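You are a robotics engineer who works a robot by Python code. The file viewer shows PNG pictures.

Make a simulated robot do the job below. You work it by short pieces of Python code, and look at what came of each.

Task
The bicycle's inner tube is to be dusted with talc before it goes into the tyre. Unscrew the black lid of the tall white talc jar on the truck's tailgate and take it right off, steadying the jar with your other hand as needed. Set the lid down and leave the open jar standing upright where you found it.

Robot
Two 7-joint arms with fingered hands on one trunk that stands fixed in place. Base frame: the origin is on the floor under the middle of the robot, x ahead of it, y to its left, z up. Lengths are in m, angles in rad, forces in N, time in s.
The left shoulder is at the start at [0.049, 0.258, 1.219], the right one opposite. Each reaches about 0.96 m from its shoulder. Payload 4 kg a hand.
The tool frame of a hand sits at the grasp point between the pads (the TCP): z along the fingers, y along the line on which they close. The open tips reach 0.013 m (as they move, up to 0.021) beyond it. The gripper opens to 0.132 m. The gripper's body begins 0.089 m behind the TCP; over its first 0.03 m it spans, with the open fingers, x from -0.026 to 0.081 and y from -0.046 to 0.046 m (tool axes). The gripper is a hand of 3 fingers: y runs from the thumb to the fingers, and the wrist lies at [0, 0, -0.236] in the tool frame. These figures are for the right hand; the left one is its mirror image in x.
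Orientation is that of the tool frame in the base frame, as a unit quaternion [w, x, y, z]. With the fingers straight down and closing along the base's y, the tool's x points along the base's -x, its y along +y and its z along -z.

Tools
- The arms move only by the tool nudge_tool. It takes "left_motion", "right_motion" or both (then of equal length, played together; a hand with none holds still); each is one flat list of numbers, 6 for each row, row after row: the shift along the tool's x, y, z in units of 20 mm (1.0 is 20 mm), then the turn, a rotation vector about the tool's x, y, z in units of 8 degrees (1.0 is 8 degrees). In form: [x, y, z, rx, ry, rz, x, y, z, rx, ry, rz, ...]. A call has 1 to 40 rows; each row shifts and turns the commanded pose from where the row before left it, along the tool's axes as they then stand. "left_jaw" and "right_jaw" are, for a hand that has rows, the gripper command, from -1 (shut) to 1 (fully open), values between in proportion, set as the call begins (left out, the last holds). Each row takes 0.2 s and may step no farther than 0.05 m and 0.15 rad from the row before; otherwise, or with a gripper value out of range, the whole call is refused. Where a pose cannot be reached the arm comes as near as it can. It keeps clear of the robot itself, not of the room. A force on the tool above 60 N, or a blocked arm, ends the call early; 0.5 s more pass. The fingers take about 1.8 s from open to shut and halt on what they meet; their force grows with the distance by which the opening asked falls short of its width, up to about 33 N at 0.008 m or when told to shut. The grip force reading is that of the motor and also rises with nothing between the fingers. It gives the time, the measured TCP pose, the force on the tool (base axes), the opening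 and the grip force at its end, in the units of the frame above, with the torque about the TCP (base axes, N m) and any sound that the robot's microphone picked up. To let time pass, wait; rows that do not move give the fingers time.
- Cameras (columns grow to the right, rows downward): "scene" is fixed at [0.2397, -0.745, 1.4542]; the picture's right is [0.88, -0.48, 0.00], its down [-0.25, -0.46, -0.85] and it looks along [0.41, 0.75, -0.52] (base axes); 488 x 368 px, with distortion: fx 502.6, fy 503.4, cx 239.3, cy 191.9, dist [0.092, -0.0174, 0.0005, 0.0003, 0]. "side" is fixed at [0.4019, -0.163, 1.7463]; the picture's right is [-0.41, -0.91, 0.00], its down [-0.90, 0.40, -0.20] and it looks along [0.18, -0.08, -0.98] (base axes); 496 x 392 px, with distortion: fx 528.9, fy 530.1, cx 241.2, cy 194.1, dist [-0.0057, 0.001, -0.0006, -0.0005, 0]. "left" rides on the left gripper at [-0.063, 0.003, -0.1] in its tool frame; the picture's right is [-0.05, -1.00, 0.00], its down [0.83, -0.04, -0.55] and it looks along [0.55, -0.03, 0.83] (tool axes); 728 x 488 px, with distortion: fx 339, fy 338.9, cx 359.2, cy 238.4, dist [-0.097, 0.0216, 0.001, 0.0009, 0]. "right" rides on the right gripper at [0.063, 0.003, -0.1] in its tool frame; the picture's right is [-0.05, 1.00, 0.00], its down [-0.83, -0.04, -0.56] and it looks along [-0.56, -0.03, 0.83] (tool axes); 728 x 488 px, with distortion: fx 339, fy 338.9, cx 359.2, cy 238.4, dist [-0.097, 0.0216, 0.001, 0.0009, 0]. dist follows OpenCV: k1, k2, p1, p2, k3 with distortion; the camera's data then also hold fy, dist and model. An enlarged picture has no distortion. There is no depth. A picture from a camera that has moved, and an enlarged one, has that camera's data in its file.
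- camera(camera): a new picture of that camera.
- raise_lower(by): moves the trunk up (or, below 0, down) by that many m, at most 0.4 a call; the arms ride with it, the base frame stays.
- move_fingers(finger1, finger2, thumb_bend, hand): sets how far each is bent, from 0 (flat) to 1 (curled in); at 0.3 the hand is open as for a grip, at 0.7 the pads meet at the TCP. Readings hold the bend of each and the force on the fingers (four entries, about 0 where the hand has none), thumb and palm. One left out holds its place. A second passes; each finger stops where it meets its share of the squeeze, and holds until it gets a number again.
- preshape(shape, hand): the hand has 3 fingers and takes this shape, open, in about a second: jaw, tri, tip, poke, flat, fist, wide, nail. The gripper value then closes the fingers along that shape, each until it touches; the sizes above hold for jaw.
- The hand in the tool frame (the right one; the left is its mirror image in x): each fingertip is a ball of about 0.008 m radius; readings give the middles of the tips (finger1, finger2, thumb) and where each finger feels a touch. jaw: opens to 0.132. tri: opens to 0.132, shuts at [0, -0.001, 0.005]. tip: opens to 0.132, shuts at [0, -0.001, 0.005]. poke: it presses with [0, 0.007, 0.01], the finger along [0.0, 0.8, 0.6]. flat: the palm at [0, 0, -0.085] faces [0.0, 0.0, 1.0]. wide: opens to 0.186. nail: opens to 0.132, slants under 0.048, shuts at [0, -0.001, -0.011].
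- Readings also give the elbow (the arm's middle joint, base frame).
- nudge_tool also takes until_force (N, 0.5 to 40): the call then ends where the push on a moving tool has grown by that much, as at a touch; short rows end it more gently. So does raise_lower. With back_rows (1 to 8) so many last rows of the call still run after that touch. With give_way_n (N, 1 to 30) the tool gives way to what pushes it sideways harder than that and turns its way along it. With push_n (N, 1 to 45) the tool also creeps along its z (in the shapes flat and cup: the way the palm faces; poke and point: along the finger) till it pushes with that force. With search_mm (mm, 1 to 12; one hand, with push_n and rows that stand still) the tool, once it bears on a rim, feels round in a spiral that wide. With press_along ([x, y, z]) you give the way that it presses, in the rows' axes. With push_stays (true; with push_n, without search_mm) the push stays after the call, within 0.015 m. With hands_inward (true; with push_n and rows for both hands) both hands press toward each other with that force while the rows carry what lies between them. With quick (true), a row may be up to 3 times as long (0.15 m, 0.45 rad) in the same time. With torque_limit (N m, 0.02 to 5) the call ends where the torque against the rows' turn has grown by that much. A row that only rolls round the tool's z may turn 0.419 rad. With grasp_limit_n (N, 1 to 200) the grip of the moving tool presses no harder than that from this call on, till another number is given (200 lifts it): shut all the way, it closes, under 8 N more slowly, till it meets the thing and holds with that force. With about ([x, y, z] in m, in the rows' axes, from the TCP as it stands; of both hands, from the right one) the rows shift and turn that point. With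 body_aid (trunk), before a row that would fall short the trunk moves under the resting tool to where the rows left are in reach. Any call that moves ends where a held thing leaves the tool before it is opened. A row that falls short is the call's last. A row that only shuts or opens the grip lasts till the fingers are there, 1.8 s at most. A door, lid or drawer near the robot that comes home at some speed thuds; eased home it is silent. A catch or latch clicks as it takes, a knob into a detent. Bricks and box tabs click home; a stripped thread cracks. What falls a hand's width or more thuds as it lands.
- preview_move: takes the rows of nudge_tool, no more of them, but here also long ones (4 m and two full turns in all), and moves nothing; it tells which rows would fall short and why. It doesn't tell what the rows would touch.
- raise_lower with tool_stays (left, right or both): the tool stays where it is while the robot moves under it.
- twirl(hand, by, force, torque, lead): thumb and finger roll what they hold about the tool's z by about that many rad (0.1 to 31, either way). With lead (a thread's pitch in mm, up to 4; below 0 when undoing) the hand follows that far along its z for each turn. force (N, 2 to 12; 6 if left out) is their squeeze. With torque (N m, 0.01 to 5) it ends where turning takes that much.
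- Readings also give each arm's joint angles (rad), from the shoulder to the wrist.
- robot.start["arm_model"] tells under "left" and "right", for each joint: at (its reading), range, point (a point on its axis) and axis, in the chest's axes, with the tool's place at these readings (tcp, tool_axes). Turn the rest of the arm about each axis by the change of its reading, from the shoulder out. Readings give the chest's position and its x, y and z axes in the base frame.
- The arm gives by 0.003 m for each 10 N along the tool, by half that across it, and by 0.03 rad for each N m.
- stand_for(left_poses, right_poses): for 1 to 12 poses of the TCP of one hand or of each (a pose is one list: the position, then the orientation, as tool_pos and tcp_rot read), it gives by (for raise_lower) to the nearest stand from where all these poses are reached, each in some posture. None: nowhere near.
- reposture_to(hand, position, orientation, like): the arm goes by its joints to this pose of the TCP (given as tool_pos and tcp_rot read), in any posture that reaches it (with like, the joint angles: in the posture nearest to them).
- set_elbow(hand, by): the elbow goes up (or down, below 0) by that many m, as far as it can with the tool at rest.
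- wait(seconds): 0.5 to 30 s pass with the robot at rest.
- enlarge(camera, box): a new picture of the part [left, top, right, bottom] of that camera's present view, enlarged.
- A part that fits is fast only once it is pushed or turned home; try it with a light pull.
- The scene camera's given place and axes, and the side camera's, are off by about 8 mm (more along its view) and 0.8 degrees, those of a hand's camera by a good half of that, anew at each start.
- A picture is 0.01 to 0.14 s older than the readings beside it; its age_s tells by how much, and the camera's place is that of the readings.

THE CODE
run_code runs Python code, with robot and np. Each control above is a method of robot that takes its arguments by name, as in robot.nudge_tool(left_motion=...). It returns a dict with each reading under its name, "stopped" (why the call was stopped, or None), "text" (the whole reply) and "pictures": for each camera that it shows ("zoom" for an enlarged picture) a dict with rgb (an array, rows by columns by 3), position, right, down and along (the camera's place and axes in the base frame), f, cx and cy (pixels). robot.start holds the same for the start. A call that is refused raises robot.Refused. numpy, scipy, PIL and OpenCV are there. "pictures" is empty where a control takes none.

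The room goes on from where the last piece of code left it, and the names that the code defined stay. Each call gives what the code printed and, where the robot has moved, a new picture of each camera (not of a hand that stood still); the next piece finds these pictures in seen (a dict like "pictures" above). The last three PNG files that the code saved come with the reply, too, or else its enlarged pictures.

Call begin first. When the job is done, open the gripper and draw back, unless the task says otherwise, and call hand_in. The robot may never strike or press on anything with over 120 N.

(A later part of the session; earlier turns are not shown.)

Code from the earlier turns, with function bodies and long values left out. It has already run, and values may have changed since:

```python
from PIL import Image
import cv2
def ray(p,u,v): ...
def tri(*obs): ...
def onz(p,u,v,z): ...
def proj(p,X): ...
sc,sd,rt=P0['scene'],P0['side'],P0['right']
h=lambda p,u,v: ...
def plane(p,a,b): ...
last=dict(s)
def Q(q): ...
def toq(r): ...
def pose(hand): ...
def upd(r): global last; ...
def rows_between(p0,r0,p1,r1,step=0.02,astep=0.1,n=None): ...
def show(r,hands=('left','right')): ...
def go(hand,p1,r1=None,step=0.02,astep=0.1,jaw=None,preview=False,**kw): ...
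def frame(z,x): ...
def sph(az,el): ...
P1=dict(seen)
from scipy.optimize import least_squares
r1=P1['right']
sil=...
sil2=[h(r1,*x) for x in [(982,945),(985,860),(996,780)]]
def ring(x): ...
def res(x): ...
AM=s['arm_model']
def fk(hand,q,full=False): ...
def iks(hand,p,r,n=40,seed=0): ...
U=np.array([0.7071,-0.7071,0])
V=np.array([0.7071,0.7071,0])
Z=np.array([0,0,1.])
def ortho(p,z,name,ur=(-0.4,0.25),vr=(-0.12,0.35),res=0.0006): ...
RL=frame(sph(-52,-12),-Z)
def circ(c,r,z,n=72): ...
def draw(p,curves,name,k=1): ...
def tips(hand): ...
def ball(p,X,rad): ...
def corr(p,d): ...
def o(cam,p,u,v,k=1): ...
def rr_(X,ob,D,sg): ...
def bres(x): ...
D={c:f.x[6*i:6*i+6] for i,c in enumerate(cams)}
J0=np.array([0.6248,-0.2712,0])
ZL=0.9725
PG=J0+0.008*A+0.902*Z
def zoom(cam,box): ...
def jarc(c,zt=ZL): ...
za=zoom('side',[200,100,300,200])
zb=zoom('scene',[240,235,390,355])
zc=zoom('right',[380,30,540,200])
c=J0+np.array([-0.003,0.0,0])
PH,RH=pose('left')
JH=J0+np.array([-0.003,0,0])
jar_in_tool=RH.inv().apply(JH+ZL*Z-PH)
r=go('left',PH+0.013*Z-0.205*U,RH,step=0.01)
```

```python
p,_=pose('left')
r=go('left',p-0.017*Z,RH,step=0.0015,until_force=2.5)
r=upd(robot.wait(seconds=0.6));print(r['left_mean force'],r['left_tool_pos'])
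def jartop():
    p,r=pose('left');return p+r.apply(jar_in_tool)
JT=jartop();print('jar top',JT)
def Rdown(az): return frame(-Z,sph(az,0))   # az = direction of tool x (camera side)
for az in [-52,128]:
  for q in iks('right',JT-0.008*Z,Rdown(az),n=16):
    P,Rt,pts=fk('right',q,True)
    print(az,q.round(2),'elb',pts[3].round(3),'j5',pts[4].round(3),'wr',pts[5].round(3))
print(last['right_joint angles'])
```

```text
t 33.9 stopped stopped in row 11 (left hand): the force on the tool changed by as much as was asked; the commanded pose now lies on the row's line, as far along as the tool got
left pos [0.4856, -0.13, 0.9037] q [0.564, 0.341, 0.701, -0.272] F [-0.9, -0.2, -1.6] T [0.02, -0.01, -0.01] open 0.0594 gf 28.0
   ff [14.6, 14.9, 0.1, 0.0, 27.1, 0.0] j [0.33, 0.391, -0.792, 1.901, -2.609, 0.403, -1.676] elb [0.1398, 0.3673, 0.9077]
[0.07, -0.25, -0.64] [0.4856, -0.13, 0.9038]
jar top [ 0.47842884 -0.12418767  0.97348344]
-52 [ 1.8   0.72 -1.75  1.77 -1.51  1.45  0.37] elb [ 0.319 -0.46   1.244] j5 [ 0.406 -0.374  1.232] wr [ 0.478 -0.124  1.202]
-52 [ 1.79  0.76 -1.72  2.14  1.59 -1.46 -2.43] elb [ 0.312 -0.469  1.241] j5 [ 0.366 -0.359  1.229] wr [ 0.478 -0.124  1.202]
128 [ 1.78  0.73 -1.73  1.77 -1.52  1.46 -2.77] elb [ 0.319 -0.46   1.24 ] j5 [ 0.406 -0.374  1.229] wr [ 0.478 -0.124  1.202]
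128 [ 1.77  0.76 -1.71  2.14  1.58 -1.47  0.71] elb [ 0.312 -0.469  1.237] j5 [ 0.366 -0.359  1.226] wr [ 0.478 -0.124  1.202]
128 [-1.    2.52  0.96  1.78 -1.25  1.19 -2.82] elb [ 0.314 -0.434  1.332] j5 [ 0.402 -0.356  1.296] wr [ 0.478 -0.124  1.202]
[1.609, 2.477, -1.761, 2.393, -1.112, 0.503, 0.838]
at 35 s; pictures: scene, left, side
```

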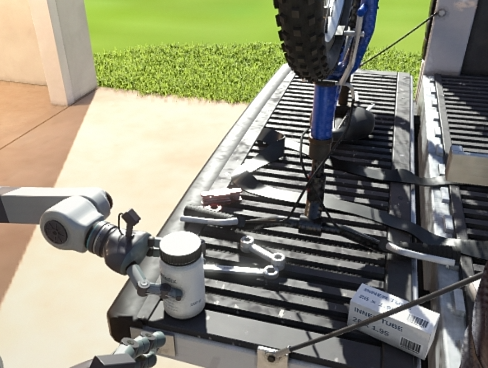

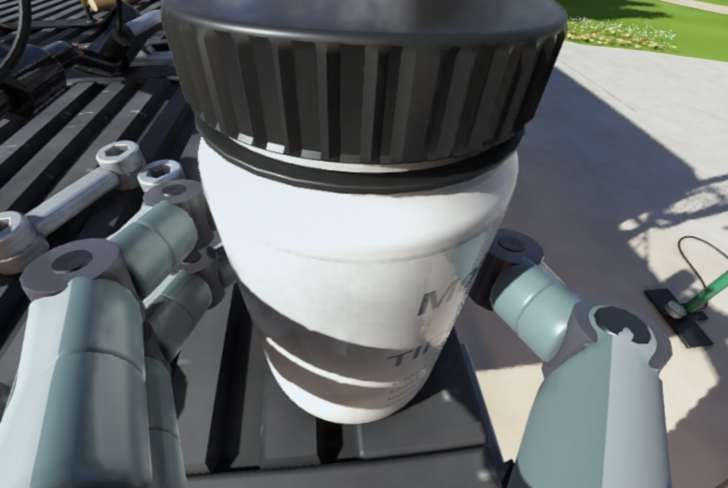

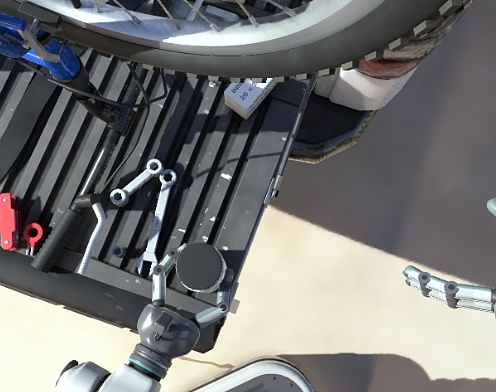

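```python
def cc(ob):
    p=ob[0];cam='scene' if p is sc else 'side' if p is sd else 'right';return ray(corr(p,D[cam]),ob[1],ob[2])
rays=[cc(o_) for o_ in sil+sil2]
def res(x):
    pts=ring(x);out=[]
    for o_,r_ in rays:
        d=pts-o_;dd=np.linalg.norm(d-np.outer(d@r_,r_),axis=1);out.append(dd.min()-x[5])
    out.append((x[4]-0.305)*0.3);out.append((x[5]-0.027)*1)
    return out
f=least_squares(res,[0.73,-0.1,1.52,np.radians(45),0.305,0.026],diff_step=1e-3)
print(f.x.round(3),np.degrees(f.x[3]),np.round(f.fun,3));W=f.x;wp=ring(W)
draw(corr(P1['scene'],D['scene']),[wp[::4]],'a.png',2);draw(corr(P1['side'],D['side']),[wp[::4]],'b.png',2);draw(corr(r1,D['right']),[wp[::4]],'c.png')
def clear(hand,q):
    P,Rt,pts=fk(hand,q,True)
    # forearm axis
    m=AM[hand];dq=np.array(q,float).copy();dq[4]+=0.01
    ax=(fk(hand,dq)[1]*Rt.inv()).as_rotvec();ax/=np.linalg.norm(ax)
    e=pts[4]+ax*((pts[5]-pts[4])@ax);b=pts[4]+ax*((pts[3]-pts[4])@ax)
    def sd_(a,b,rad):
        S=a+np.linspace(0,1,25)[:,None]*(b-a);return round(float(np.linalg.norm(S[:,None]-wp[None],axis=2).min()-rad-0.03),3)
    return dict(fore=sd_(b,e,0.055),wrist=sd_(pts[5],pts[6],0.065),elb=sd_(pts[3],b,0.07),hand=sd_(pts[6],P,0.085))
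for dz in [-0.008,0.06]:
  for q in iks('right',JT+dz*Z,Rdown(-52),n=12):
    print(dz,q.round(2),clear('right',q))
```

```text
[ 0.723 -0.133  1.531  0.812  0.294  0.024] 46.49765157065992 [ 0.005  0.005  0.002 -0.001 -0.003 -0.002  0.001  0.001  0.002  0.001
 -0.004  0.005  0.002  0.    -0.001 -0.002 -0.001 -0.002  0.    -0.005
 -0.008 -0.003 -0.003]
Traceback (most recent call last):
  File "code21", line 12, in <module>
    draw(corr(P1['scene'],D['scene']),[wp[::4]],'a.png',2);draw(corr(P1['side'],D['side']),[wp[::4]],'b.png',2);draw(corr(r1,D['right']),[wp[::4]],'c.png')
                                                           ~~~~^^^^^^^^^^^^^^^^^^^^^^^^^^^^^^^^^^^^^^^^^^^^^^^^
  File "code12", line 10, in draw
    for u,v in proj(p,cu): cv2.circle(im,(int(round((u+.5)*k-.5)),int(round((v+.5)*k-.5))),1,(255,0,0),-1)
                           ~~~~~~~~~~^^^^^^^^^^^^^^^^^^^^^^^^^^^^^^^^^^^^^^^^^^^^^^^^^^^^^^^^^^^^^^^^^^^^^
cv2.error: OpenCV(4.12.0) :-1: error: (-5:Bad argument) in function 'circle'
> Overload resolution failed:
>  - Can't parse 'center'. Sequence item with index 0 has a wrong type
>  - Can't parse 'center'. Sequence item with index 0 has a wrong type
at 35 s; pictures: a.png
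```

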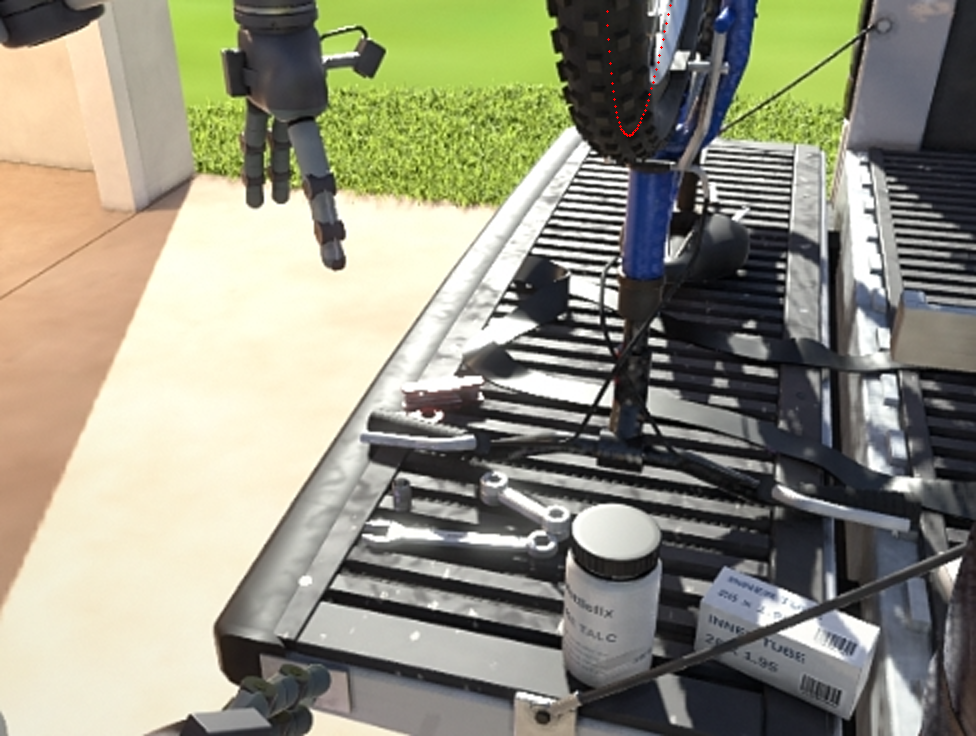

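```python
def draw(p,curves,name,k=1):
    im=np.ascontiguousarray(cv2.resize(p['rgb'],None,fx=k,fy=k,interpolation=cv2.INTER_CUBIC))
    for cu in curves:
        for u,v in proj(p,cu):
            if abs(u)<3000 and abs(v)<3000: cv2.circle(im,(int(round((u+.5)*k-.5)),int(round((v+.5)*k-.5))),1,(255,0,0),-1)
    Image.fromarray(im).save(name)
def clear(hand,q):
    P,Rt,pts=fk(hand,q,True)
    dq=np.array(q,float).copy();dq[4]+=0.01
    ax=(fk(hand,dq)[1]*Rt.inv()).as_rotvec();ax/=np.linalg.norm(ax)
    e=pts[4]+ax*((pts[5]-pts[4])@ax);b=pts[4]+ax*((pts[3]-pts[4])@ax)
    def sd_(a,b,rad):
        S=a+np.linspace(0,1,25)[:,None]*(b-a);return round(float(np.linalg.norm(S[:,None]-wp[None],axis=2).min()-rad-0.03),3)
    return dict(fore=sd_(b,e,0.055),wrist=sd_(pts[5],pts[6],0.065),elb=sd_(pts[3],b,0.07),hand=sd_(pts[6],P,0.085))
for dz in [-0.008,0.06]:
  for q in iks('right',JT+dz*Z,Rdown(-52),n=12):
    print(dz,q.round(2),fk('right',q,True)[2][3].round(2),clear('right',q))
PL=J0-0.1*U+0.04*V+0.85*Z
for q in iks('right',PL,Rdown(-52),n=12):print('lid place',q.round(2),fk('right',q,True)[2][3].round(2),clear('right',q))
for q in iks('right',np.array([0.38,-0.28,1.05]),Rdown(-52),n=12):print('pre',q.round(2),fk('right',q,True)[2][3].round(2),clear('right',q))
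```

```text
-0.008 [ 1.8   0.72 -1.75  1.77 -1.51  1.45  0.37] [ 0.32 -0.46  1.24] {'fore': 0.052, 'wrist': 0.102, 'elb': 0.19, 'hand': 0.106}
-0.008 [ 1.79  0.76 -1.72  2.14  1.59 -1.46 -2.43] [ 0.31 -0.47  1.24] {'fore': 0.137, 'wrist': 0.102, 'elb': 0.194, 'hand': 0.106}
0.06 [ 1.95  0.72 -1.77  1.77 -1.38  1.52  0.36] [ 0.31 -0.46  1.28] {'fore': 0.029, 'wrist': 0.089, 'elb': 0.175, 'hand': 0.078}
0.06 [ 1.92  0.76 -1.67  2.13  1.75 -1.53 -2.44] [ 0.31 -0.47  1.28] {'fore': 0.114, 'wrist': 0.089, 'elb': 0.179, 'hand': 0.078}
lid place [ 1.53  0.64 -1.67  1.35 -1.65  1.35  0.06] [ 0.33 -0.44  1.17] {'fore': 0.085, 'wrist': 0.089, 'elb': 0.221, 'hand': 0.118}
lid place [ 0.62 -0.38  0.28  1.63  2.63  2.01 -0.98] [ 0.23 -0.14  0.95] {'fore': 0.108, 'wrist': 0.089, 'elb': 0.42, 'hand': 0.118}
lid place [ 0.63 -0.35 -0.03  1.48 -0.32 -2.01  2.55] [ 0.23 -0.14  0.96] {'fore': 0.115, 'wrist': 0.089, 'elb': 0.416, 'hand': 0.118}
lid place [ 1.54  0.68 -1.72  1.73  1.42 -1.35 -2.73] [ 0.33 -0.45  1.17] {'fore': 0.133, 'wrist': 0.089, 'elb': 0.221, 'hand': 0.118}
pre [-0.26  2.06  0.41  2.16 -1.19  1.32  0.07] [ 0.13 -0.55  1.37] {'fore': 0.07, 'wrist': 0.1, 'elb': 0.343, 'hand': 0.103}
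pre [ 1.87  1.32 -1.58  2.15 -1.44  1.69  0.18] [ 0.16 -0.58  1.24] {'fore': 0.065, 'wrist': 0.1, 'elb': 0.377, 'hand': 0.103}
at 35 s; pictures: none, as the robot has not moved
```

```python
r=go('right',[0.38,-0.30,1.04],Rdown(-52),step=0.02,astep=0.08)
print(clear('right',last['right_joint angles']));show(r,['left'])
```

```text
t 41.0 stopped None
right pos [0.3807, -0.2981, 1.0428] q [0.001, 0.899, -0.439, -0.001] F [0.3, -0.1, 0.2] T [0.03, 0.04, 0.0] open 0.132 gf 0.1
   ff [0.1, 0.1, 0.1, 0.1, 0.1, 0.0] j [1.576, 1.37, -1.281, 2.171, -1.487, 1.735, 0.145] elb [0.1456, -0.5855, 1.2191]
{'fore': 0.076, 'wrist': 0.104, 'elb': 0.402, 'hand': 0.11}
t 41.0 stopped None
left pos [0.4857, -0.1299, 0.9038] q [0.564, 0.342, 0.701, -0.272] F [0.0, -0.5, -1.4] T [-0.05, 0.03, -0.01] open 0.0592 gf 27.9
   ff [14.4, 15.0, 0.0, 0.1, 27.1, 0.0] j [0.326, 0.391, -0.791, 1.904, -2.613, 0.403, -1.676] elb [0.1385, 0.3673, 0.9092]
at 41 s; pictures: scene, right, side
```

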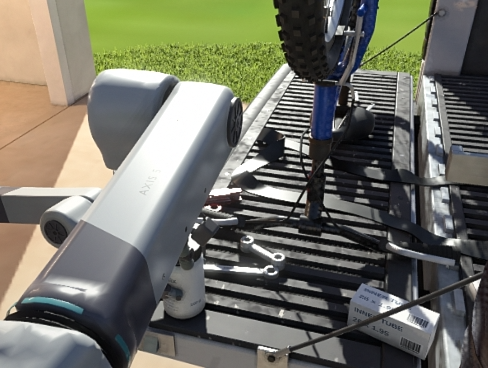

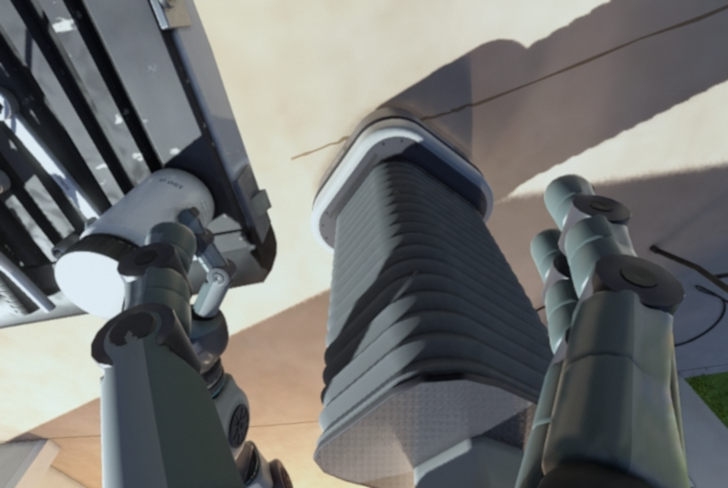

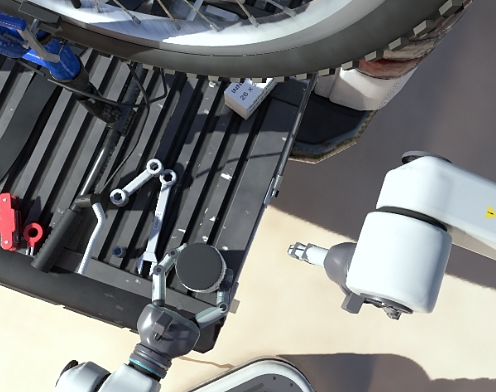

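```python
JT=jartop();print(JT)
za=zoom('side',[130,215,270,355]);draw(za,jarc(JT,JT[2]),'a.png')
r=go('right',(np.array([0.38,-0.30,1.04])+JT+0.04*Z)/2,Rdown(-52),step=0.012,jaw=0.5,until_force=6);print(clear('right',last['right_joint angles']))
if not r['stopped']:
    r=go('right',JT+0.035*Z,Rdown(-52),step=0.01,until_force=6);print(clear('right',last['right_joint angles']))
show(r,['left'])
```

```text
[ 0.47862423 -0.12416296  0.97349943]
t 45.3 stopped None
right pos [0.4288, -0.2132, 1.0262] q [0.001, 0.898, -0.44, -0.001] F [-0.1, -0.2, -0.1] T [-0.05, 0.03, -0.04] open 0.0959 gf 0.1
   ff [0.0, 0.0, 0.1, 0.0, 0.0, 0.0] j [1.56, 1.037, -1.307, 2.021, -1.562, 1.74, 0.316] elb [0.2472, -0.5347, 1.2033]
{'fore': 0.037, 'wrist': 0.086, 'elb': 0.303, 'hand': 0.087}
t 50.0 stopped None
right pos [0.4772, -0.123, 1.0083] q [0.001, 0.9, -0.436, 0.003] F [0.0, -0.1, -0.4] T [0.01, 0.03, -0.03] open 0.0963 gf 0.0
   ff [0.0, 0.0, 0.0, 0.0, 0.0, 0.0] j [1.576, 0.724, -1.37, 1.799, -1.632, 1.714, 0.393] elb [0.3219, -0.4582, 1.1947]
{'fore': 0.043, 'wrist': 0.099, 'elb': 0.212, 'hand': 0.092}
t 50.0 stopped None
left pos [0.4858, -0.1295, 0.9039] q [0.564, 0.341, 0.701, -0.272] F [0.5, 0.7, -1.6] T [0.02, -0.05, 0.0] open 0.0591 gf 28.0
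   ff [14.5, 15.1, 0.1, 0.0, 26.9, 0.1] j [0.325, 0.389, -0.791, 1.906, -2.615, 0.403, -1.676] elb [0.1372, 0.3669, 0.9078]
at 50 s; pictures: scene, right, side, a.png
```

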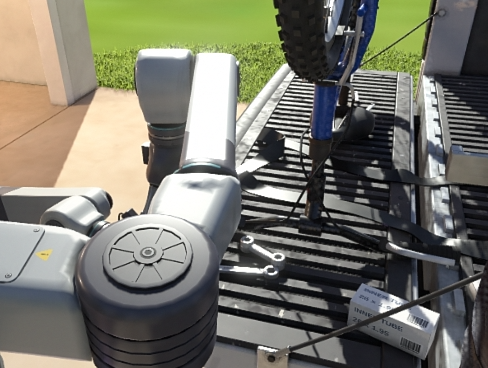

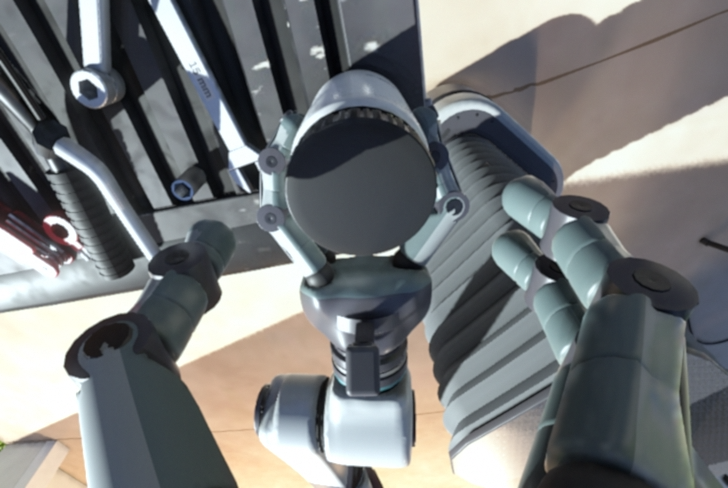

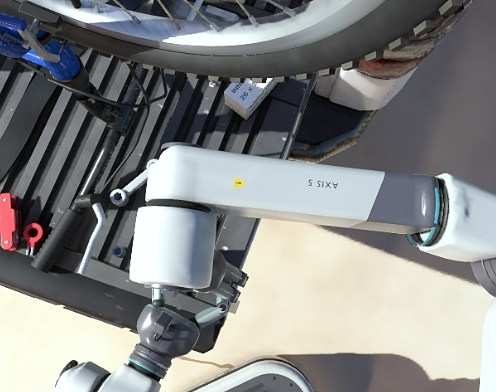

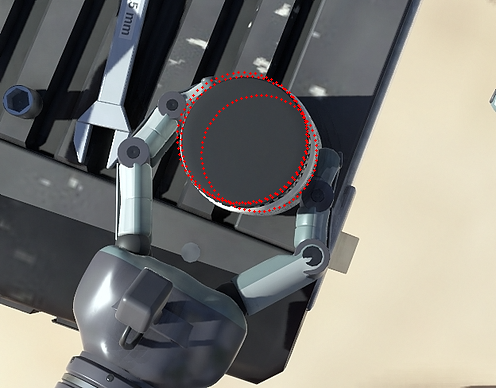

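```python
zc=zoom('right',[240,50,490,300]);JT=jartop()
draw(zc,jarc(JT,JT[2])[:2],'a.png')
r=go('right',JT+0.035*Z,Rdown(-97),astep=0.1)
zc2=zoom('right',[240,50,490,300]);draw(zc2,jarc(JT,JT[2])[:2],'b.png')
print(JT,r['right_fingertips'])
```

```text
t 52.6 stopped None
right pos [0.478, -0.1244, 1.0074] q [0.002, -0.663, 0.749, 0.001] F [-0.2, -0.2, -0.2] T [-0.01, -0.03, 0.01] open 0.0963 gf 0.0
   ff [0.0, 0.0, 0.0, 0.0, 0.0, 0.1] j [1.553, 0.73, -1.344, 1.799, -1.639, 1.723, 1.175] elb [0.3195, -0.4634, 1.1913]
[ 0.47875405 -0.12369425  0.97359676] [[0.0121, 0.0571, 0.0053], [-0.012, 0.0567, 0.0051], [0.0, -0.0579, 0.0046]]
at 53 s; pictures: scene, right, side, a.png, b.png
```

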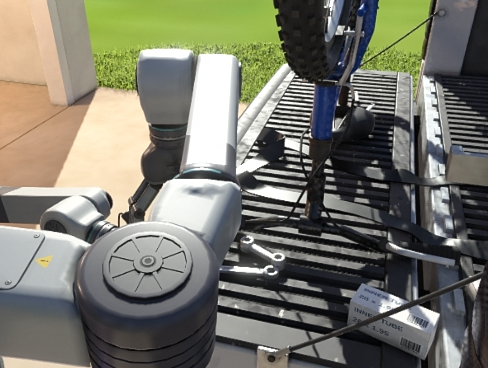

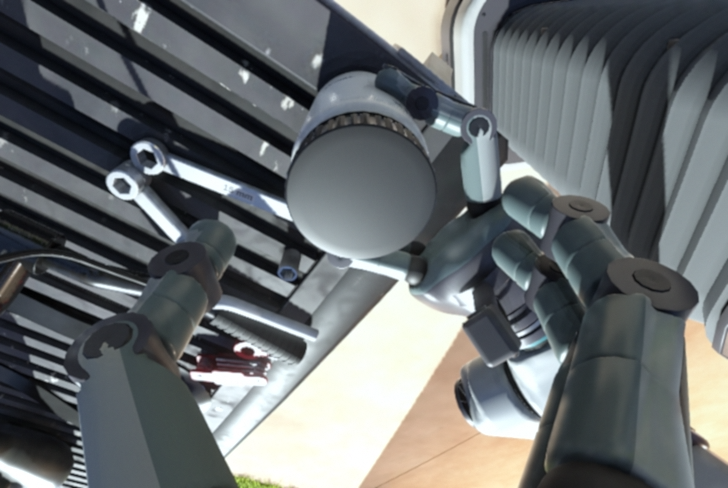

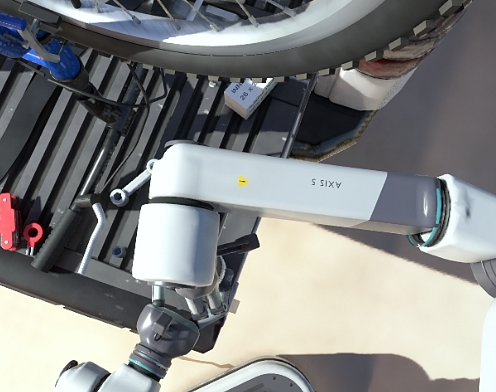

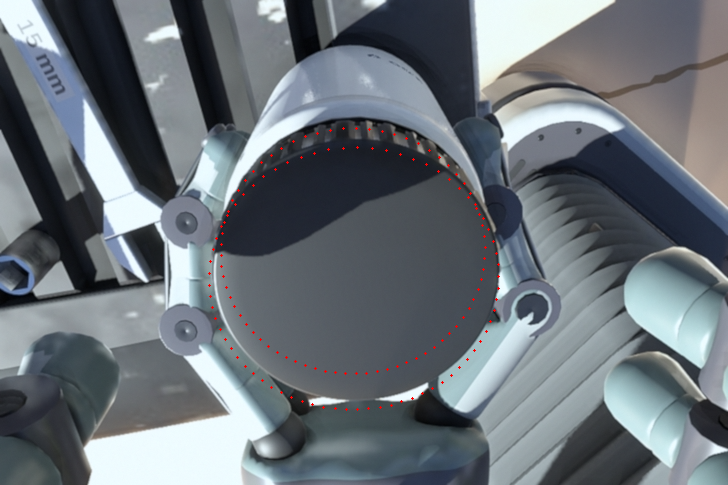

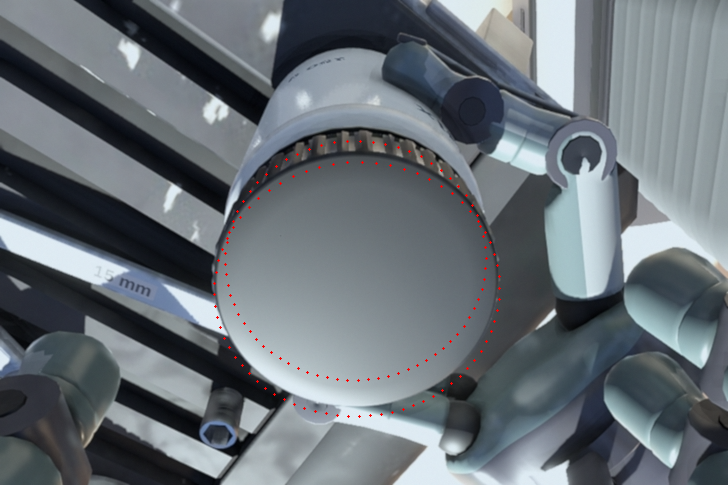

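```python
r=upd(robot.nudge_tool(right_motion=[0]*6*8,right_jaw=-0.8));print(r['right_fingertips'])
r=go('right',JT+0.006*Z,Rdown(-97),step=0.0012,until_force=2.5)
r=upd(robot.wait(seconds=0.6));print(r['right_mean force'],r['left_mean force'],r['right_fingertips'],r['right_finger forces'],r.get('right_touch'))
print('tips',tips('right'))
```

```text
[[0.0113, 0.0148, 0.0045], [-0.0118, 0.0155, 0.0048], [-0.0001, -0.0155, 0.0039]]
t 60.3 stopped stopped in row 18 (right hand): the force on the tool changed by as much as was asked; the commanded pose now lies on the row's line, as far along as the tool got
right pos [0.4777, -0.1249, 0.988] q [0.002, -0.663, 0.749, 0.001] F [-0.4, 0.4, 0.9] T [0.01, -0.03, 0.01] open 0.0144 gf 0.0
   ff [0.7, 0.1, 0.0, 0.0, 0.4, 0.0] j [1.525, 0.733, -1.36, 1.801, -1.667, 1.693, 1.169] elb [0.3189, -0.4609, 1.1798]
[-0.26, -0.28, 1.91] [-0.2, 0.35, -1.77] [[0.0118, 0.0136, 0.0067], [-0.0118, 0.0155, 0.0048], [-0.0002, -0.0166, 0.0051]] [0.8, 0.1, 0.1, 0.0, 1.6, 0.1] [[0.0135, 0.0125, 0.0152], None, [0.0027, -0.0177, 0.0148]]
tips [[ 0.46256466 -0.13481192  0.9822334 ]
 [ 0.46357504 -0.11116536  0.98423322]
 [ 0.49400735 -0.1266197   0.98392002]]
at 61 s; pictures: scene, right, side
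```

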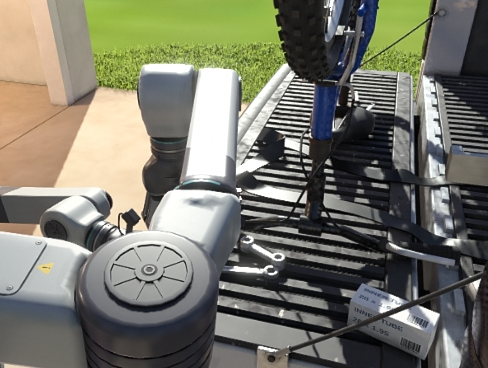

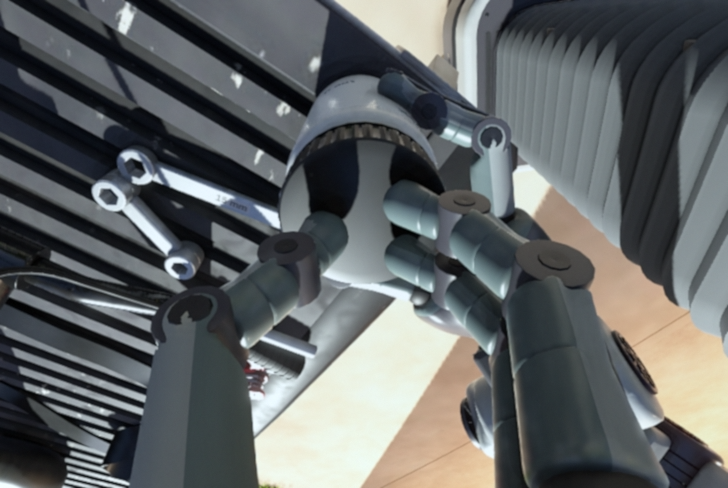

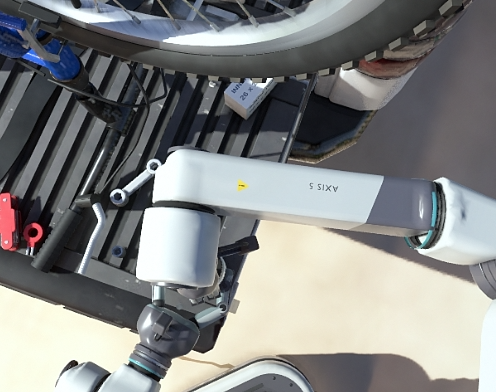

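```python
C=np.array([0.4785,-0.1247,0]);ZT=0.973
r=go('right',C+1.005*Z,Rdown(-97),step=0.006)
r=upd(robot.nudge_tool(right_motion=[0]*6*6,right_jaw=0.38))
r=go('right',C+(ZT-0.0045)*Z,Rdown(-97),step=0.004,until_force=4)
print(tips('right'));show(r,['left'])
pl=robot.camera(camera='left')['pictures']['left'];Image.fromarray(pl['rgb']).save('a.png')
```

```text
t 61.9 stopped None
right pos [0.4791, -0.1247, 1.0046] q [-0.002, -0.663, 0.749, -0.001] F [0.8, 0.0, -0.4] T [0.01, -0.04, -0.03] open 0.0151 gf 0.1
   ff [0.1, 0.1, 0.1, 0.1, 0.1, 0.1] j [1.548, 0.723, -1.347, 1.791, -1.644, 1.726, 1.173] elb [0.322, -0.4592, 1.1892]
t 67.0 stopped None
right pos [0.4784, -0.1262, 0.9687] q [0.001, -0.663, 0.748, 0.002] F [-0.3, 0.4, 0.0] T [0.0, -0.02, -0.02] open 0.089 gf 0.0
   ff [0.0, 0.0, 0.0, 0.1, 0.0, 0.0] j [1.496, 0.737, -1.372, 1.796, -1.693, 1.665, 1.161] elb [0.32, -0.4637, 1.1763]
[[ 0.42406384 -0.13149727  0.96433993]
 [ 0.42707083 -0.10828812  0.96383676]
 [ 0.53241392 -0.13261376  0.96460974]]
t 67.0 stopped None
left pos [0.4858, -0.1295, 0.9038] q [0.564, 0.341, 0.702, -0.271] F [-0.3, 0.3, -1.3] T [-0.02, -0.02, 0.0] open 0.0591 gf 28.0
   ff [15.1, 15.6, 0.0, 0.0, 28.1, 0.1] j [0.325, 0.389, -0.791, 1.906, -2.615, 0.403, -1.676] elb [0.1372, 0.3669, 0.9078]
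at 67 s; pictures: scene, right, side, a.png
```

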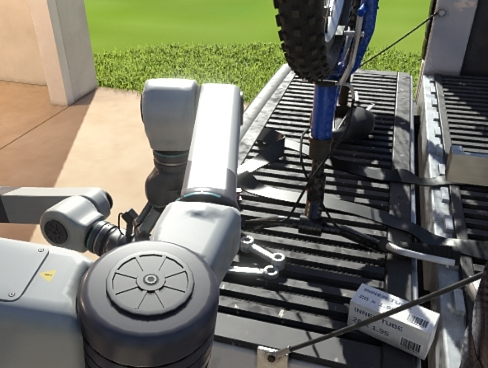

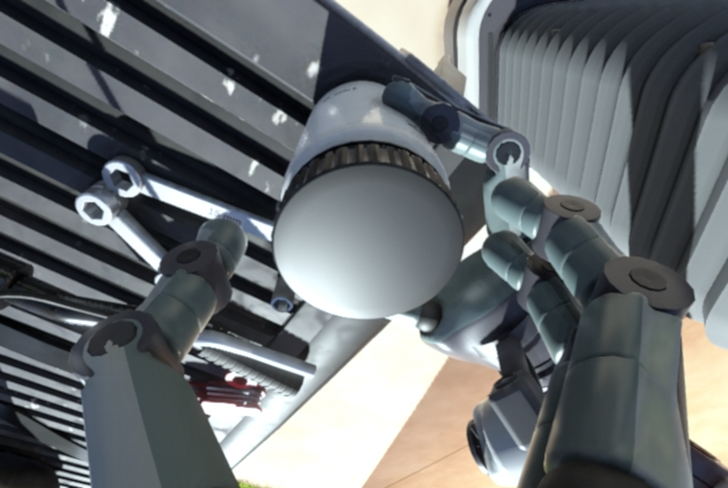

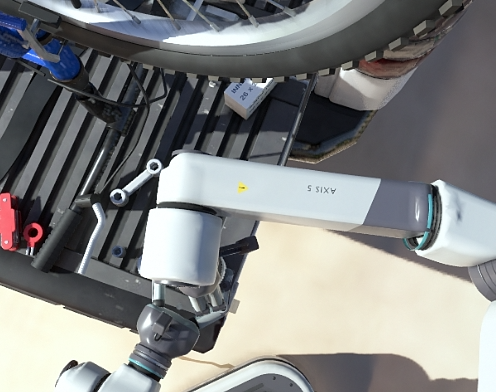

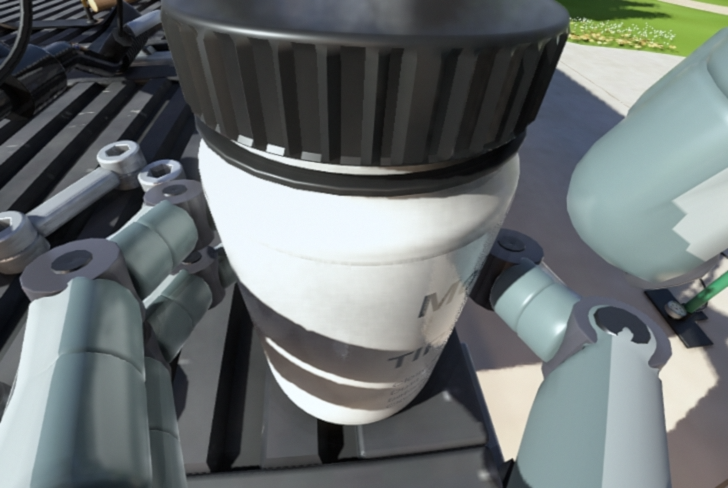

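```python
r=go('right',C+(ZT-0.0045)*Z,Rdown(-97),step=0.004)
r=upd(robot.nudge_tool(right_motion=[0]*6*6,right_jaw=-1,grasp_limit_n=12));show(r)
print(r['right_fingertips'],r['right_touch'],r['right_mean force'],r['left_mean force'])
pl=robot.camera(camera='left')['pictures']['left'];Image.fromarray(pl['rgb']).save('a.png')
pr=robot.camera(camera='right')['pictures']['right'];Image.fromarray(pr['rgb']).save('b.png')
```

```text
t 67.5 stopped None
right pos [0.4799, -0.1226, 0.9681] q [-0.002, -0.663, 0.749, -0.003] F [0.5, 0.1, -0.2] T [-0.01, 0.02, 0.02] open 0.089 gf 0.1
   ff [0.0, 0.0, 0.0, 0.0, 0.1, 0.0] j [1.499, 0.726, -1.377, 1.794, -1.7, 1.674, 1.169] elb [0.3165, -0.4602, 1.1765]
t 70.3 stopped None
left pos [0.4847, -0.1299, 0.903] q [0.564, 0.341, 0.701, -0.273] F [0.8, 0.3, -0.8] T [-0.01, 0.04, -0.01] open 0.0591 gf 27.5
   ff [15.5, 15.9, 0.0, 0.1, 27.6, 0.0] j [0.325, 0.389, -0.791, 1.904, -2.613, 0.403, -1.676] elb [0.1372, 0.3669, 0.9078]
right pos [0.4796, -0.1226, 0.9679] q [-0.002, -0.663, 0.749, -0.003] F [-0.8, 0.4, -0.3] T [0.03, 0.03, 0.02] open 0.0606 gf 12.0
   ff [6.1, 6.1, 0.0, 0.1, 10.9, 0.1] j [1.499, 0.726, -1.377, 1.794, -1.7, 1.672, 1.169] elb [0.3165, -0.4602, 1.1765]
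[[0.0124, 0.0362, 0.0046], [-0.0112, 0.037, 0.005], [0.0005, -0.0407, 0.0037]] [[0.0101, 0.0315, 0.005], [-0.011, 0.0307, 0.0047], [-0.0009, -0.034, 0.0032]] [-0.5, -0.15, 0.07] [0.4, -0.03, -1.38]
at 70 s; pictures: scene, right, side, a.png, b.png
```

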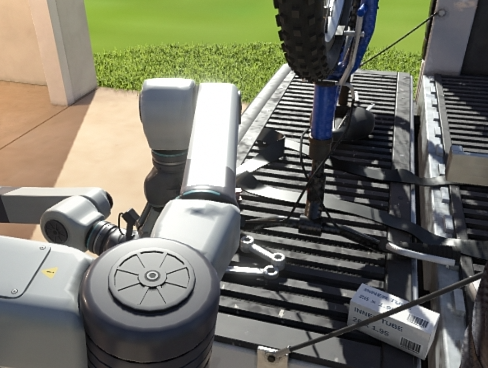

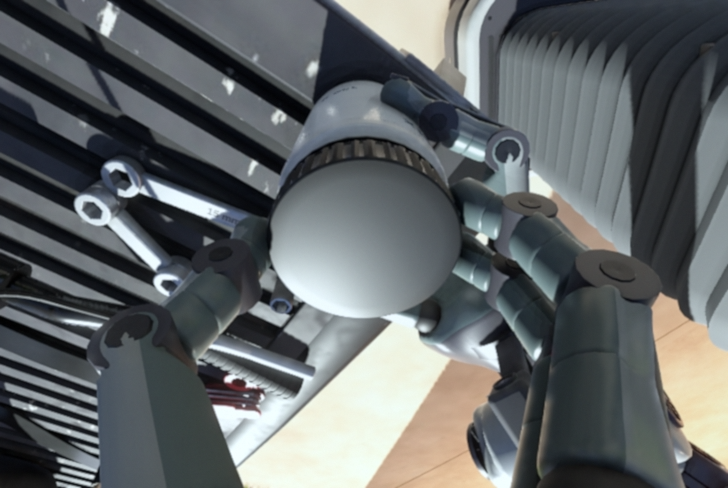

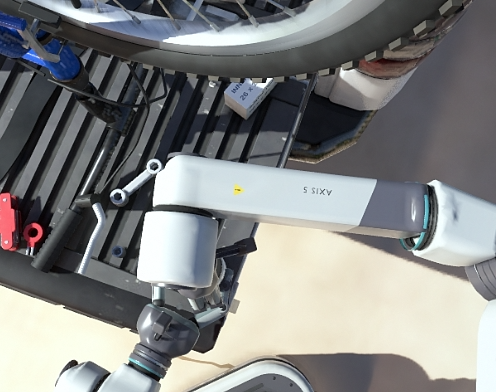

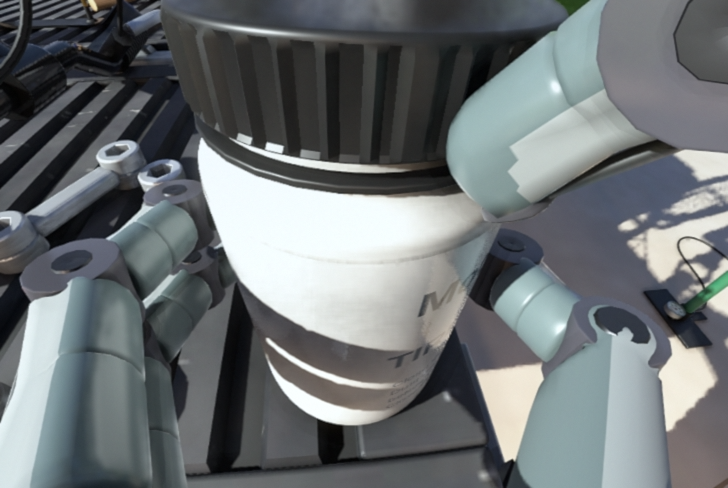

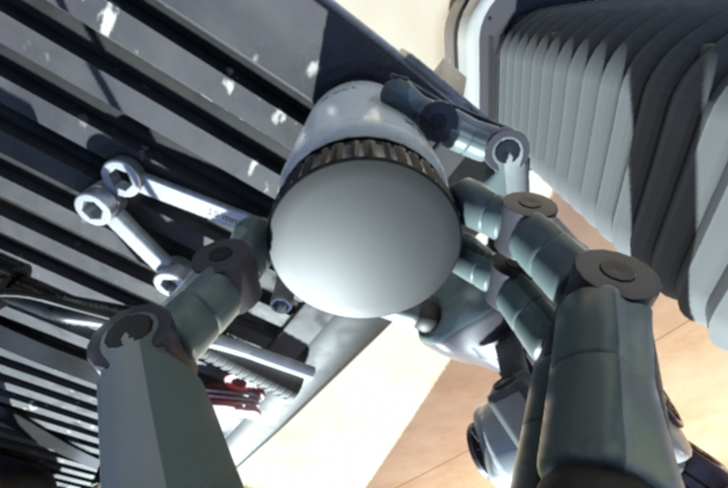

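```python
r=upd(robot.nudge_tool(right_motion=[0]*6*4,left_motion=[0]*6*4,right_jaw=-1,left_jaw=-1,grasp_limit_n=32));show(r)
def turn(deg,per=4,dz=0,**kw):
    n=int(np.ceil(abs(deg)/per))
    r=upd(robot.nudge_tool(right_motion=[0,0,-dz/n/0.02,0,0,-deg/n/8]*n,**kw));return r
def az(): 
    x=pose('right')[1].apply([1,0,0]);return round(float(np.degrees(np.arctan2(x[1],x[0]))),1)
def brief(r): print('az',az(),'stop',r['stopped'],'| R',r['right_tool_pos'],'F',r['right_ft_force'],'T',r['right_torque'],r['right_opening'],r['right_finger forces'],'| L F',r['left_ft_force'],'T',r['left_torque'],r['left_opening'])
for i in range(3):
    r=turn(8,per=2,torque_limit=1.8);brief(r)
    if r['stopped']:break
pl=robot.camera(camera='left')['pictures']['left'];Image.fromarray(pl['rgb']).save('a.png')
```

```text
t 71.8 stopped None
left pos [0.4836, -0.1297, 0.904] q [0.563, 0.342, 0.701, -0.273] F [1.0, -0.1, -0.2] T [-0.04, 0.02, 0.01] open 0.0591 gf 31.7
   ff [17.9, 17.2, 0.0, 0.0, 31.1, 0.0] j [0.325, 0.389, -0.791, 1.906, -2.613, 0.405, -1.676] elb [0.1372, 0.3669, 0.9078]
right pos [0.4796, -0.1227, 0.9684] q [-0.003, -0.663, 0.749, -0.003] F [-1.3, 0.2, -0.4] T [-0.01, 0.05, -0.01] open 0.0583 gf 31.9
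   ff [15.3, 15.9, 0.1, 0.0, 30.0, 0.0] j [1.499, 0.726, -1.377, 1.794, -1.698, 1.674, 1.169] elb [0.3165, -0.4602, 1.1765]
az -90.6 stop None | R [0.4802, -0.1226, 0.9677] F [-1.7, -0.2, 0.2] T [0.0, 0.05, -0.79] 0.0584 [15.4, 16.7, 0.0, 0.1, 31.7, 0.0] | L F [1.3, -0.1, 1.2] T [-0.01, 0.12, 0.8] 0.0606
az -83.1 stop None | R [0.4793, -0.1232, 0.9689] F [-0.2, 0.2, -0.4] T [0.03, -0.01, -1.08] 0.0584 [14.6, 17.0, 0.0, 0.0, 33.8, 0.1] | L F [0.4, -0.4, 2.6] T [-0.01, 0.07, 1.1] 0.061
az -73.9 stop None | R [0.4792, -0.1242, 0.9681] F [-1.9, -1.4, -0.6] T [0.01, 0.07, -0.58] 0.0583 [15.0, 17.1, 0.0, 0.0, 31.0, 0.0] | L F [3.0, 1.5, 2.2] T [-0.04, 0.11, 0.56] 0.0606
at 76 s; pictures: scene, right, side, a.png
```

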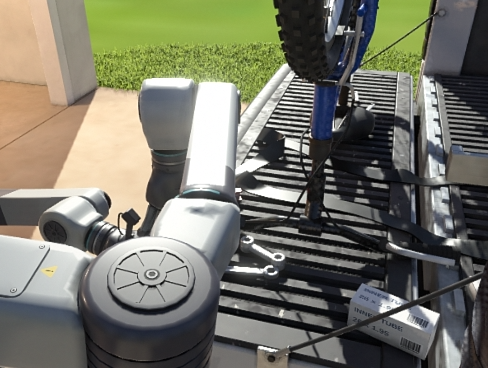

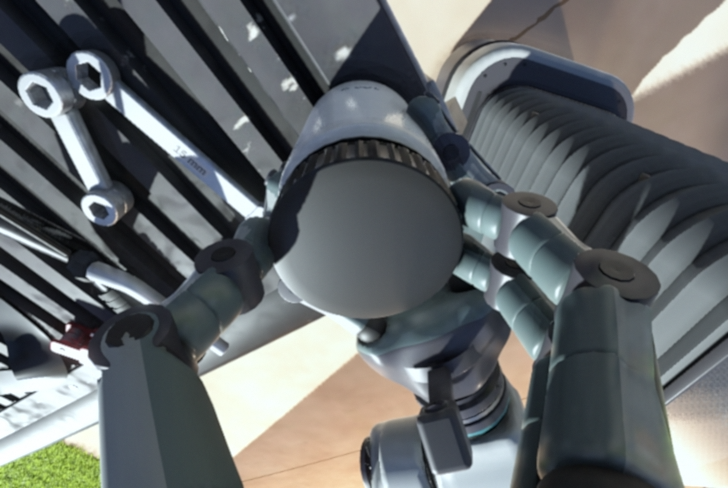

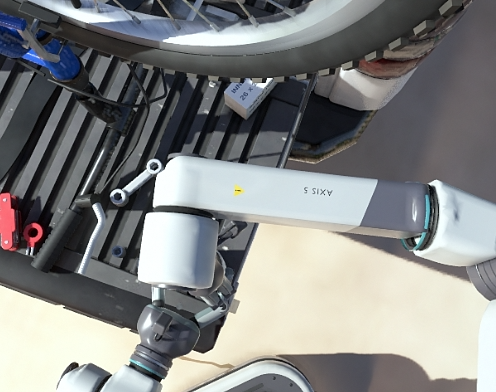

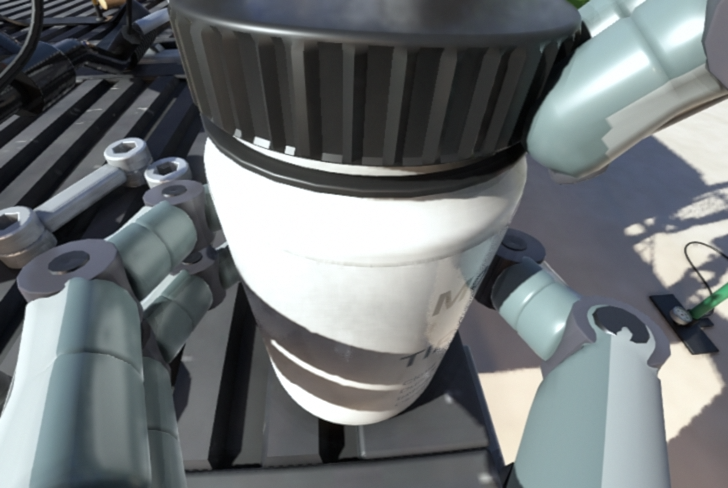

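```python
for i in range(3):
    r=turn(22,per=4,dz=0.0002,torque_limit=1.0);brief(r)
    if r['stopped']:break
pl=robot.camera(camera='left')['pictures']['left'];Image.fromarray(pl['rgb']).save('a.png')
```

```text
az -51.1 stop None | R [0.4792, -0.1229, 0.9686] F [-1.0, -1.0, 0.7] T [-0.05, 0.07, -0.11] 0.0582 [14.9, 16.8, 0.0, 0.0, 29.6, 0.0] | L F [1.3, 1.8, -0.2] T [-0.08, 0.04, 0.06] 0.0594
az -29.1 stop None | R [0.4788, -0.1233, 0.968] F [-0.3, -0.8, 0.3] T [-0.08, 0.05, -0.08] 0.0582 [14.8, 16.6, 0.1, 0.1, 30.0, 0.0] | L F [0.6, 1.6, -0.2] T [0.0, -0.03, 0.04] 0.0593
az -7.0 stop None | R [0.4785, -0.123, 0.9683] F [0.5, -0.9, -0.2] T [-0.04, -0.01, -0.05] 0.0582 [14.8, 16.2, 0.0, 0.0, 30.4, 0.1] | L F [-0.8, 0.5, -0.9] T [0.02, -0.03, 0.06] 0.0593
at 81 s; pictures: scene, right, side, a.png
```

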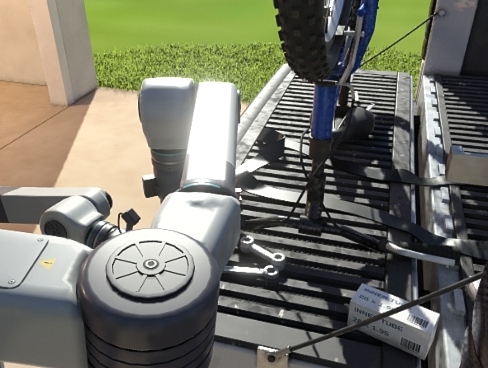

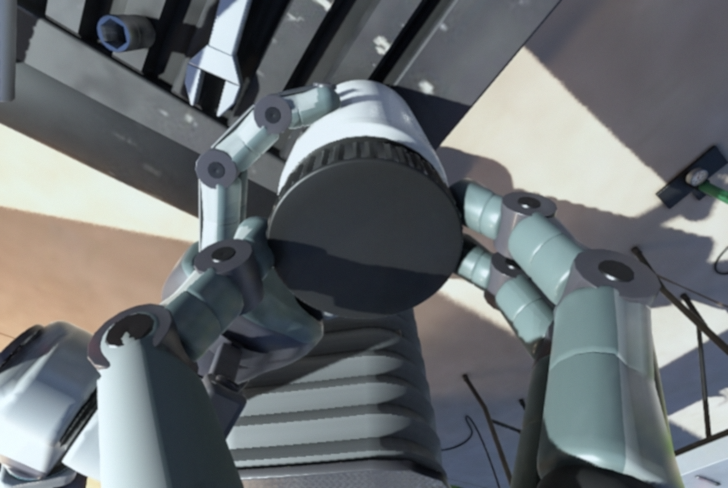

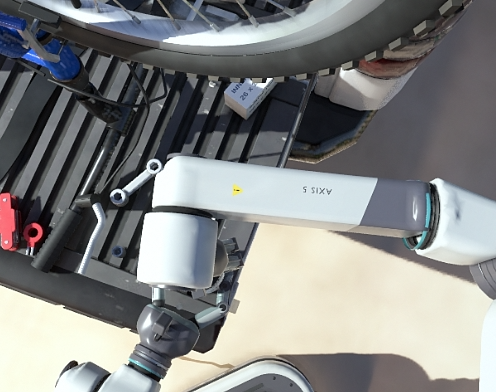

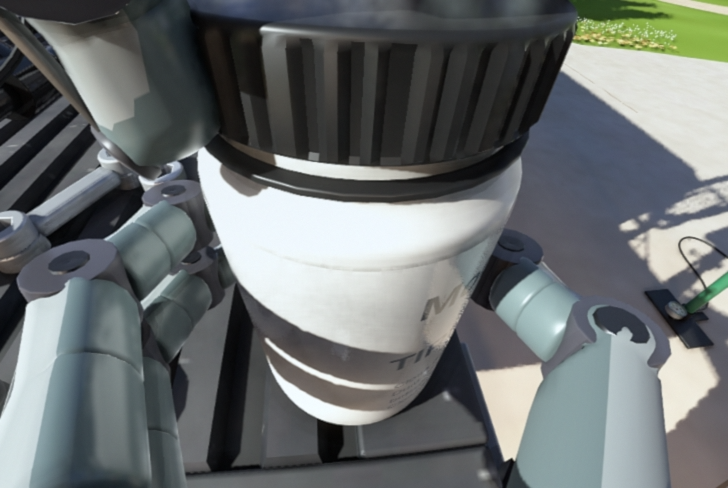

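```python
total=90
def stroke(dz=0.0008):
    global total
    r=upd(robot.nudge_tool(right_motion=[0]*6*4,right_jaw=0.33))
    r=turn(-90,per=9);brief(r)
    if r['stopped']:return r
    r=upd(robot.nudge_tool(right_motion=[0]*6*5,right_jaw=-1,grasp_limit_n=15));brief(r);print('  touch',r.get('right_touch'))
    r=turn(90,per=5,dz=dz,torque_limit=0.8);brief(r);total+=90
    r2=upd(robot.wait(seconds=0.5));print(total,'mean',r2['right_mean force'],r2['left_mean force'],[l for l in r['text'].split('\n') if 'sound' in l or 'heard' in l])
    return r
def lpic(n='a.png'):
    pl=robot.camera(camera='left')['pictures']['left'];Image.fromarray(pl['rgb']).save(n)
r=stroke();lpic()
```

```text
az -97.2 stop None | R [0.4782, -0.1235, 0.9675] F [-0.8, 0.4, -0.2] T [-0.02, 0.02, 0.01] 0.085 [0.0, 0.0, 0.0, 0.1, 0.0, 0.0] | L F [0.6, 0.0, -1.5] T [0.03, -0.04, 0.0] 0.0593
az -97.0 stop None | R [0.4783, -0.1234, 0.9674] F [-1.1, -0.1, 0.3] T [-0.01, 0.0, 0.03] 0.0597 [7.8, 6.8, 0.0, 0.1, 13.9, 0.0] | L F [1.0, -0.6, -0.8] T [0.0, 0.04, 0.0] 0.0593
  touch [[0.0111, 0.032, 0.0054], [-0.0086, 0.0323, 0.0048], [0.0004, -0.0335, 0.0025]]
az -7.2 stop None | R [0.4789, -0.1236, 0.9682] F [-0.3, 0.1, 0.9] T [0.02, -0.03, -0.06] 0.0598 [7.7, 7.6, 0.0, 0.0, 14.7, 0.0] | L F [-0.6, 0.0, -1.8] T [-0.01, 0.01, 0.07] 0.0587
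180 mean [-0.87, -0.42, 1.29] [0.59, 0.52, -1.29] []
at 92 s; pictures: scene, side, a.png
```

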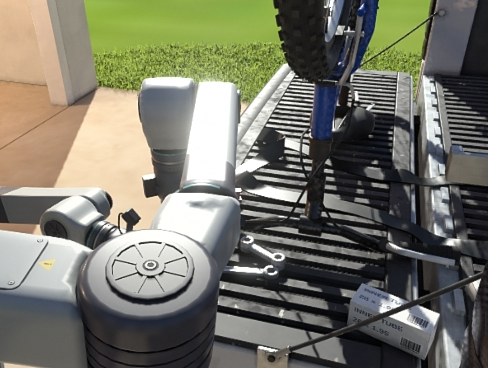

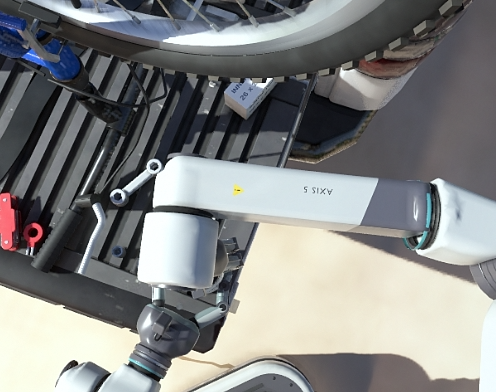

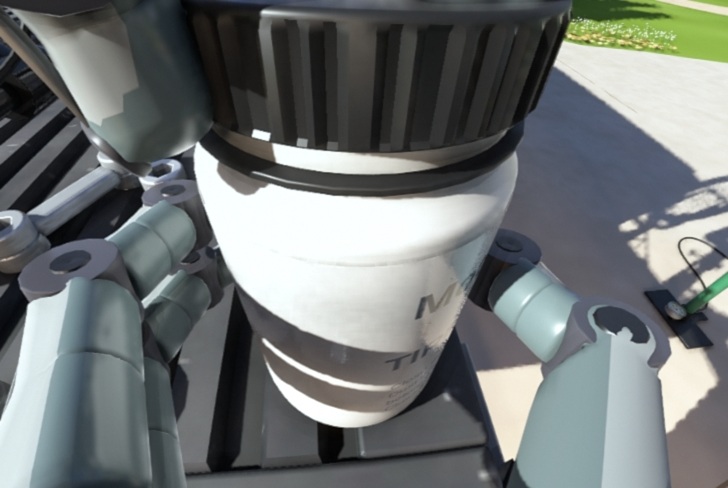

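```python
def stroke(dz=0.0012,pre=0.0):
    global total
    r=upd(robot.nudge_tool(right_motion=[0]*6*4,right_jaw=0.33))
    r=turn(-90,per=9,dz=pre);brief(r)
    if r['stopped']:return r
    r=upd(robot.nudge_tool(right_motion=[0]*6*5,right_jaw=-1,grasp_limit_n=15));brief(r)
    r=turn(90,per=5,dz=dz,torque_limit=0.8);brief(r);total+=90
    r2=upd(robot.wait(seconds=0.5));print(total,'mean',r2['right_mean force'],r2['left_mean force'],[l for l in r['text'].split('\n') if 'sound' in l or 'heard' in l])
    return r
def pull(d=0.002):
    r=upd(robot.nudge_tool(right_motion=[0,0,-d/4/0.02,0,0,0]*4+[0]*18));print('pull',r['right_tool_pos'],r['right_mean force'],r['left_mean force'],r['stopped']);return r
r=stroke(pre=0.002);lpic();r=pull();lpic('b.png')
```

```text
az -97.1 stop None | R [0.4781, -0.1237, 0.9707] F [0.0, 0.6, -0.4] T [-0.01, -0.03, -0.01] 0.0851 [0.1, 0.0, 0.1, 0.1, 0.1, 0.0] | L F [-0.6, 0.6, -1.9] T [0.01, -0.03, -0.02] 0.0587
az -97.0 stop None | R [0.4773, -0.1231, 0.9699] F [0.1, 0.9, 0.2] T [-0.02, 0.03, -0.02] 0.0597 [7.0, 7.2, 0.0, 0.1, 14.1, 0.0] | L F [-0.8, -0.6, -2.0] T [-0.04, -0.04, -0.01] 0.0587
az -7.0 stop None | R [0.4796, -0.1231, 0.9737] F [1.8, -0.5, -0.8] T [-0.02, 0.01, -0.06] 0.0593 [7.2, 7.3, 0.0, 0.0, 14.9, 0.0] | L F [-0.4, -0.5, -0.8] T [0.02, -0.1, 0.07] 0.0586
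270 mean [1.02, 0.13, -0.38] [-0.74, -0.15, -0.17] []
pull [0.4788, -0.1232, 0.973] [1.11, 0.15, -4.23] [-0.7, 0.19, 2.3] None
at 105 s; pictures: scene, right, side, a.png, b.png
```

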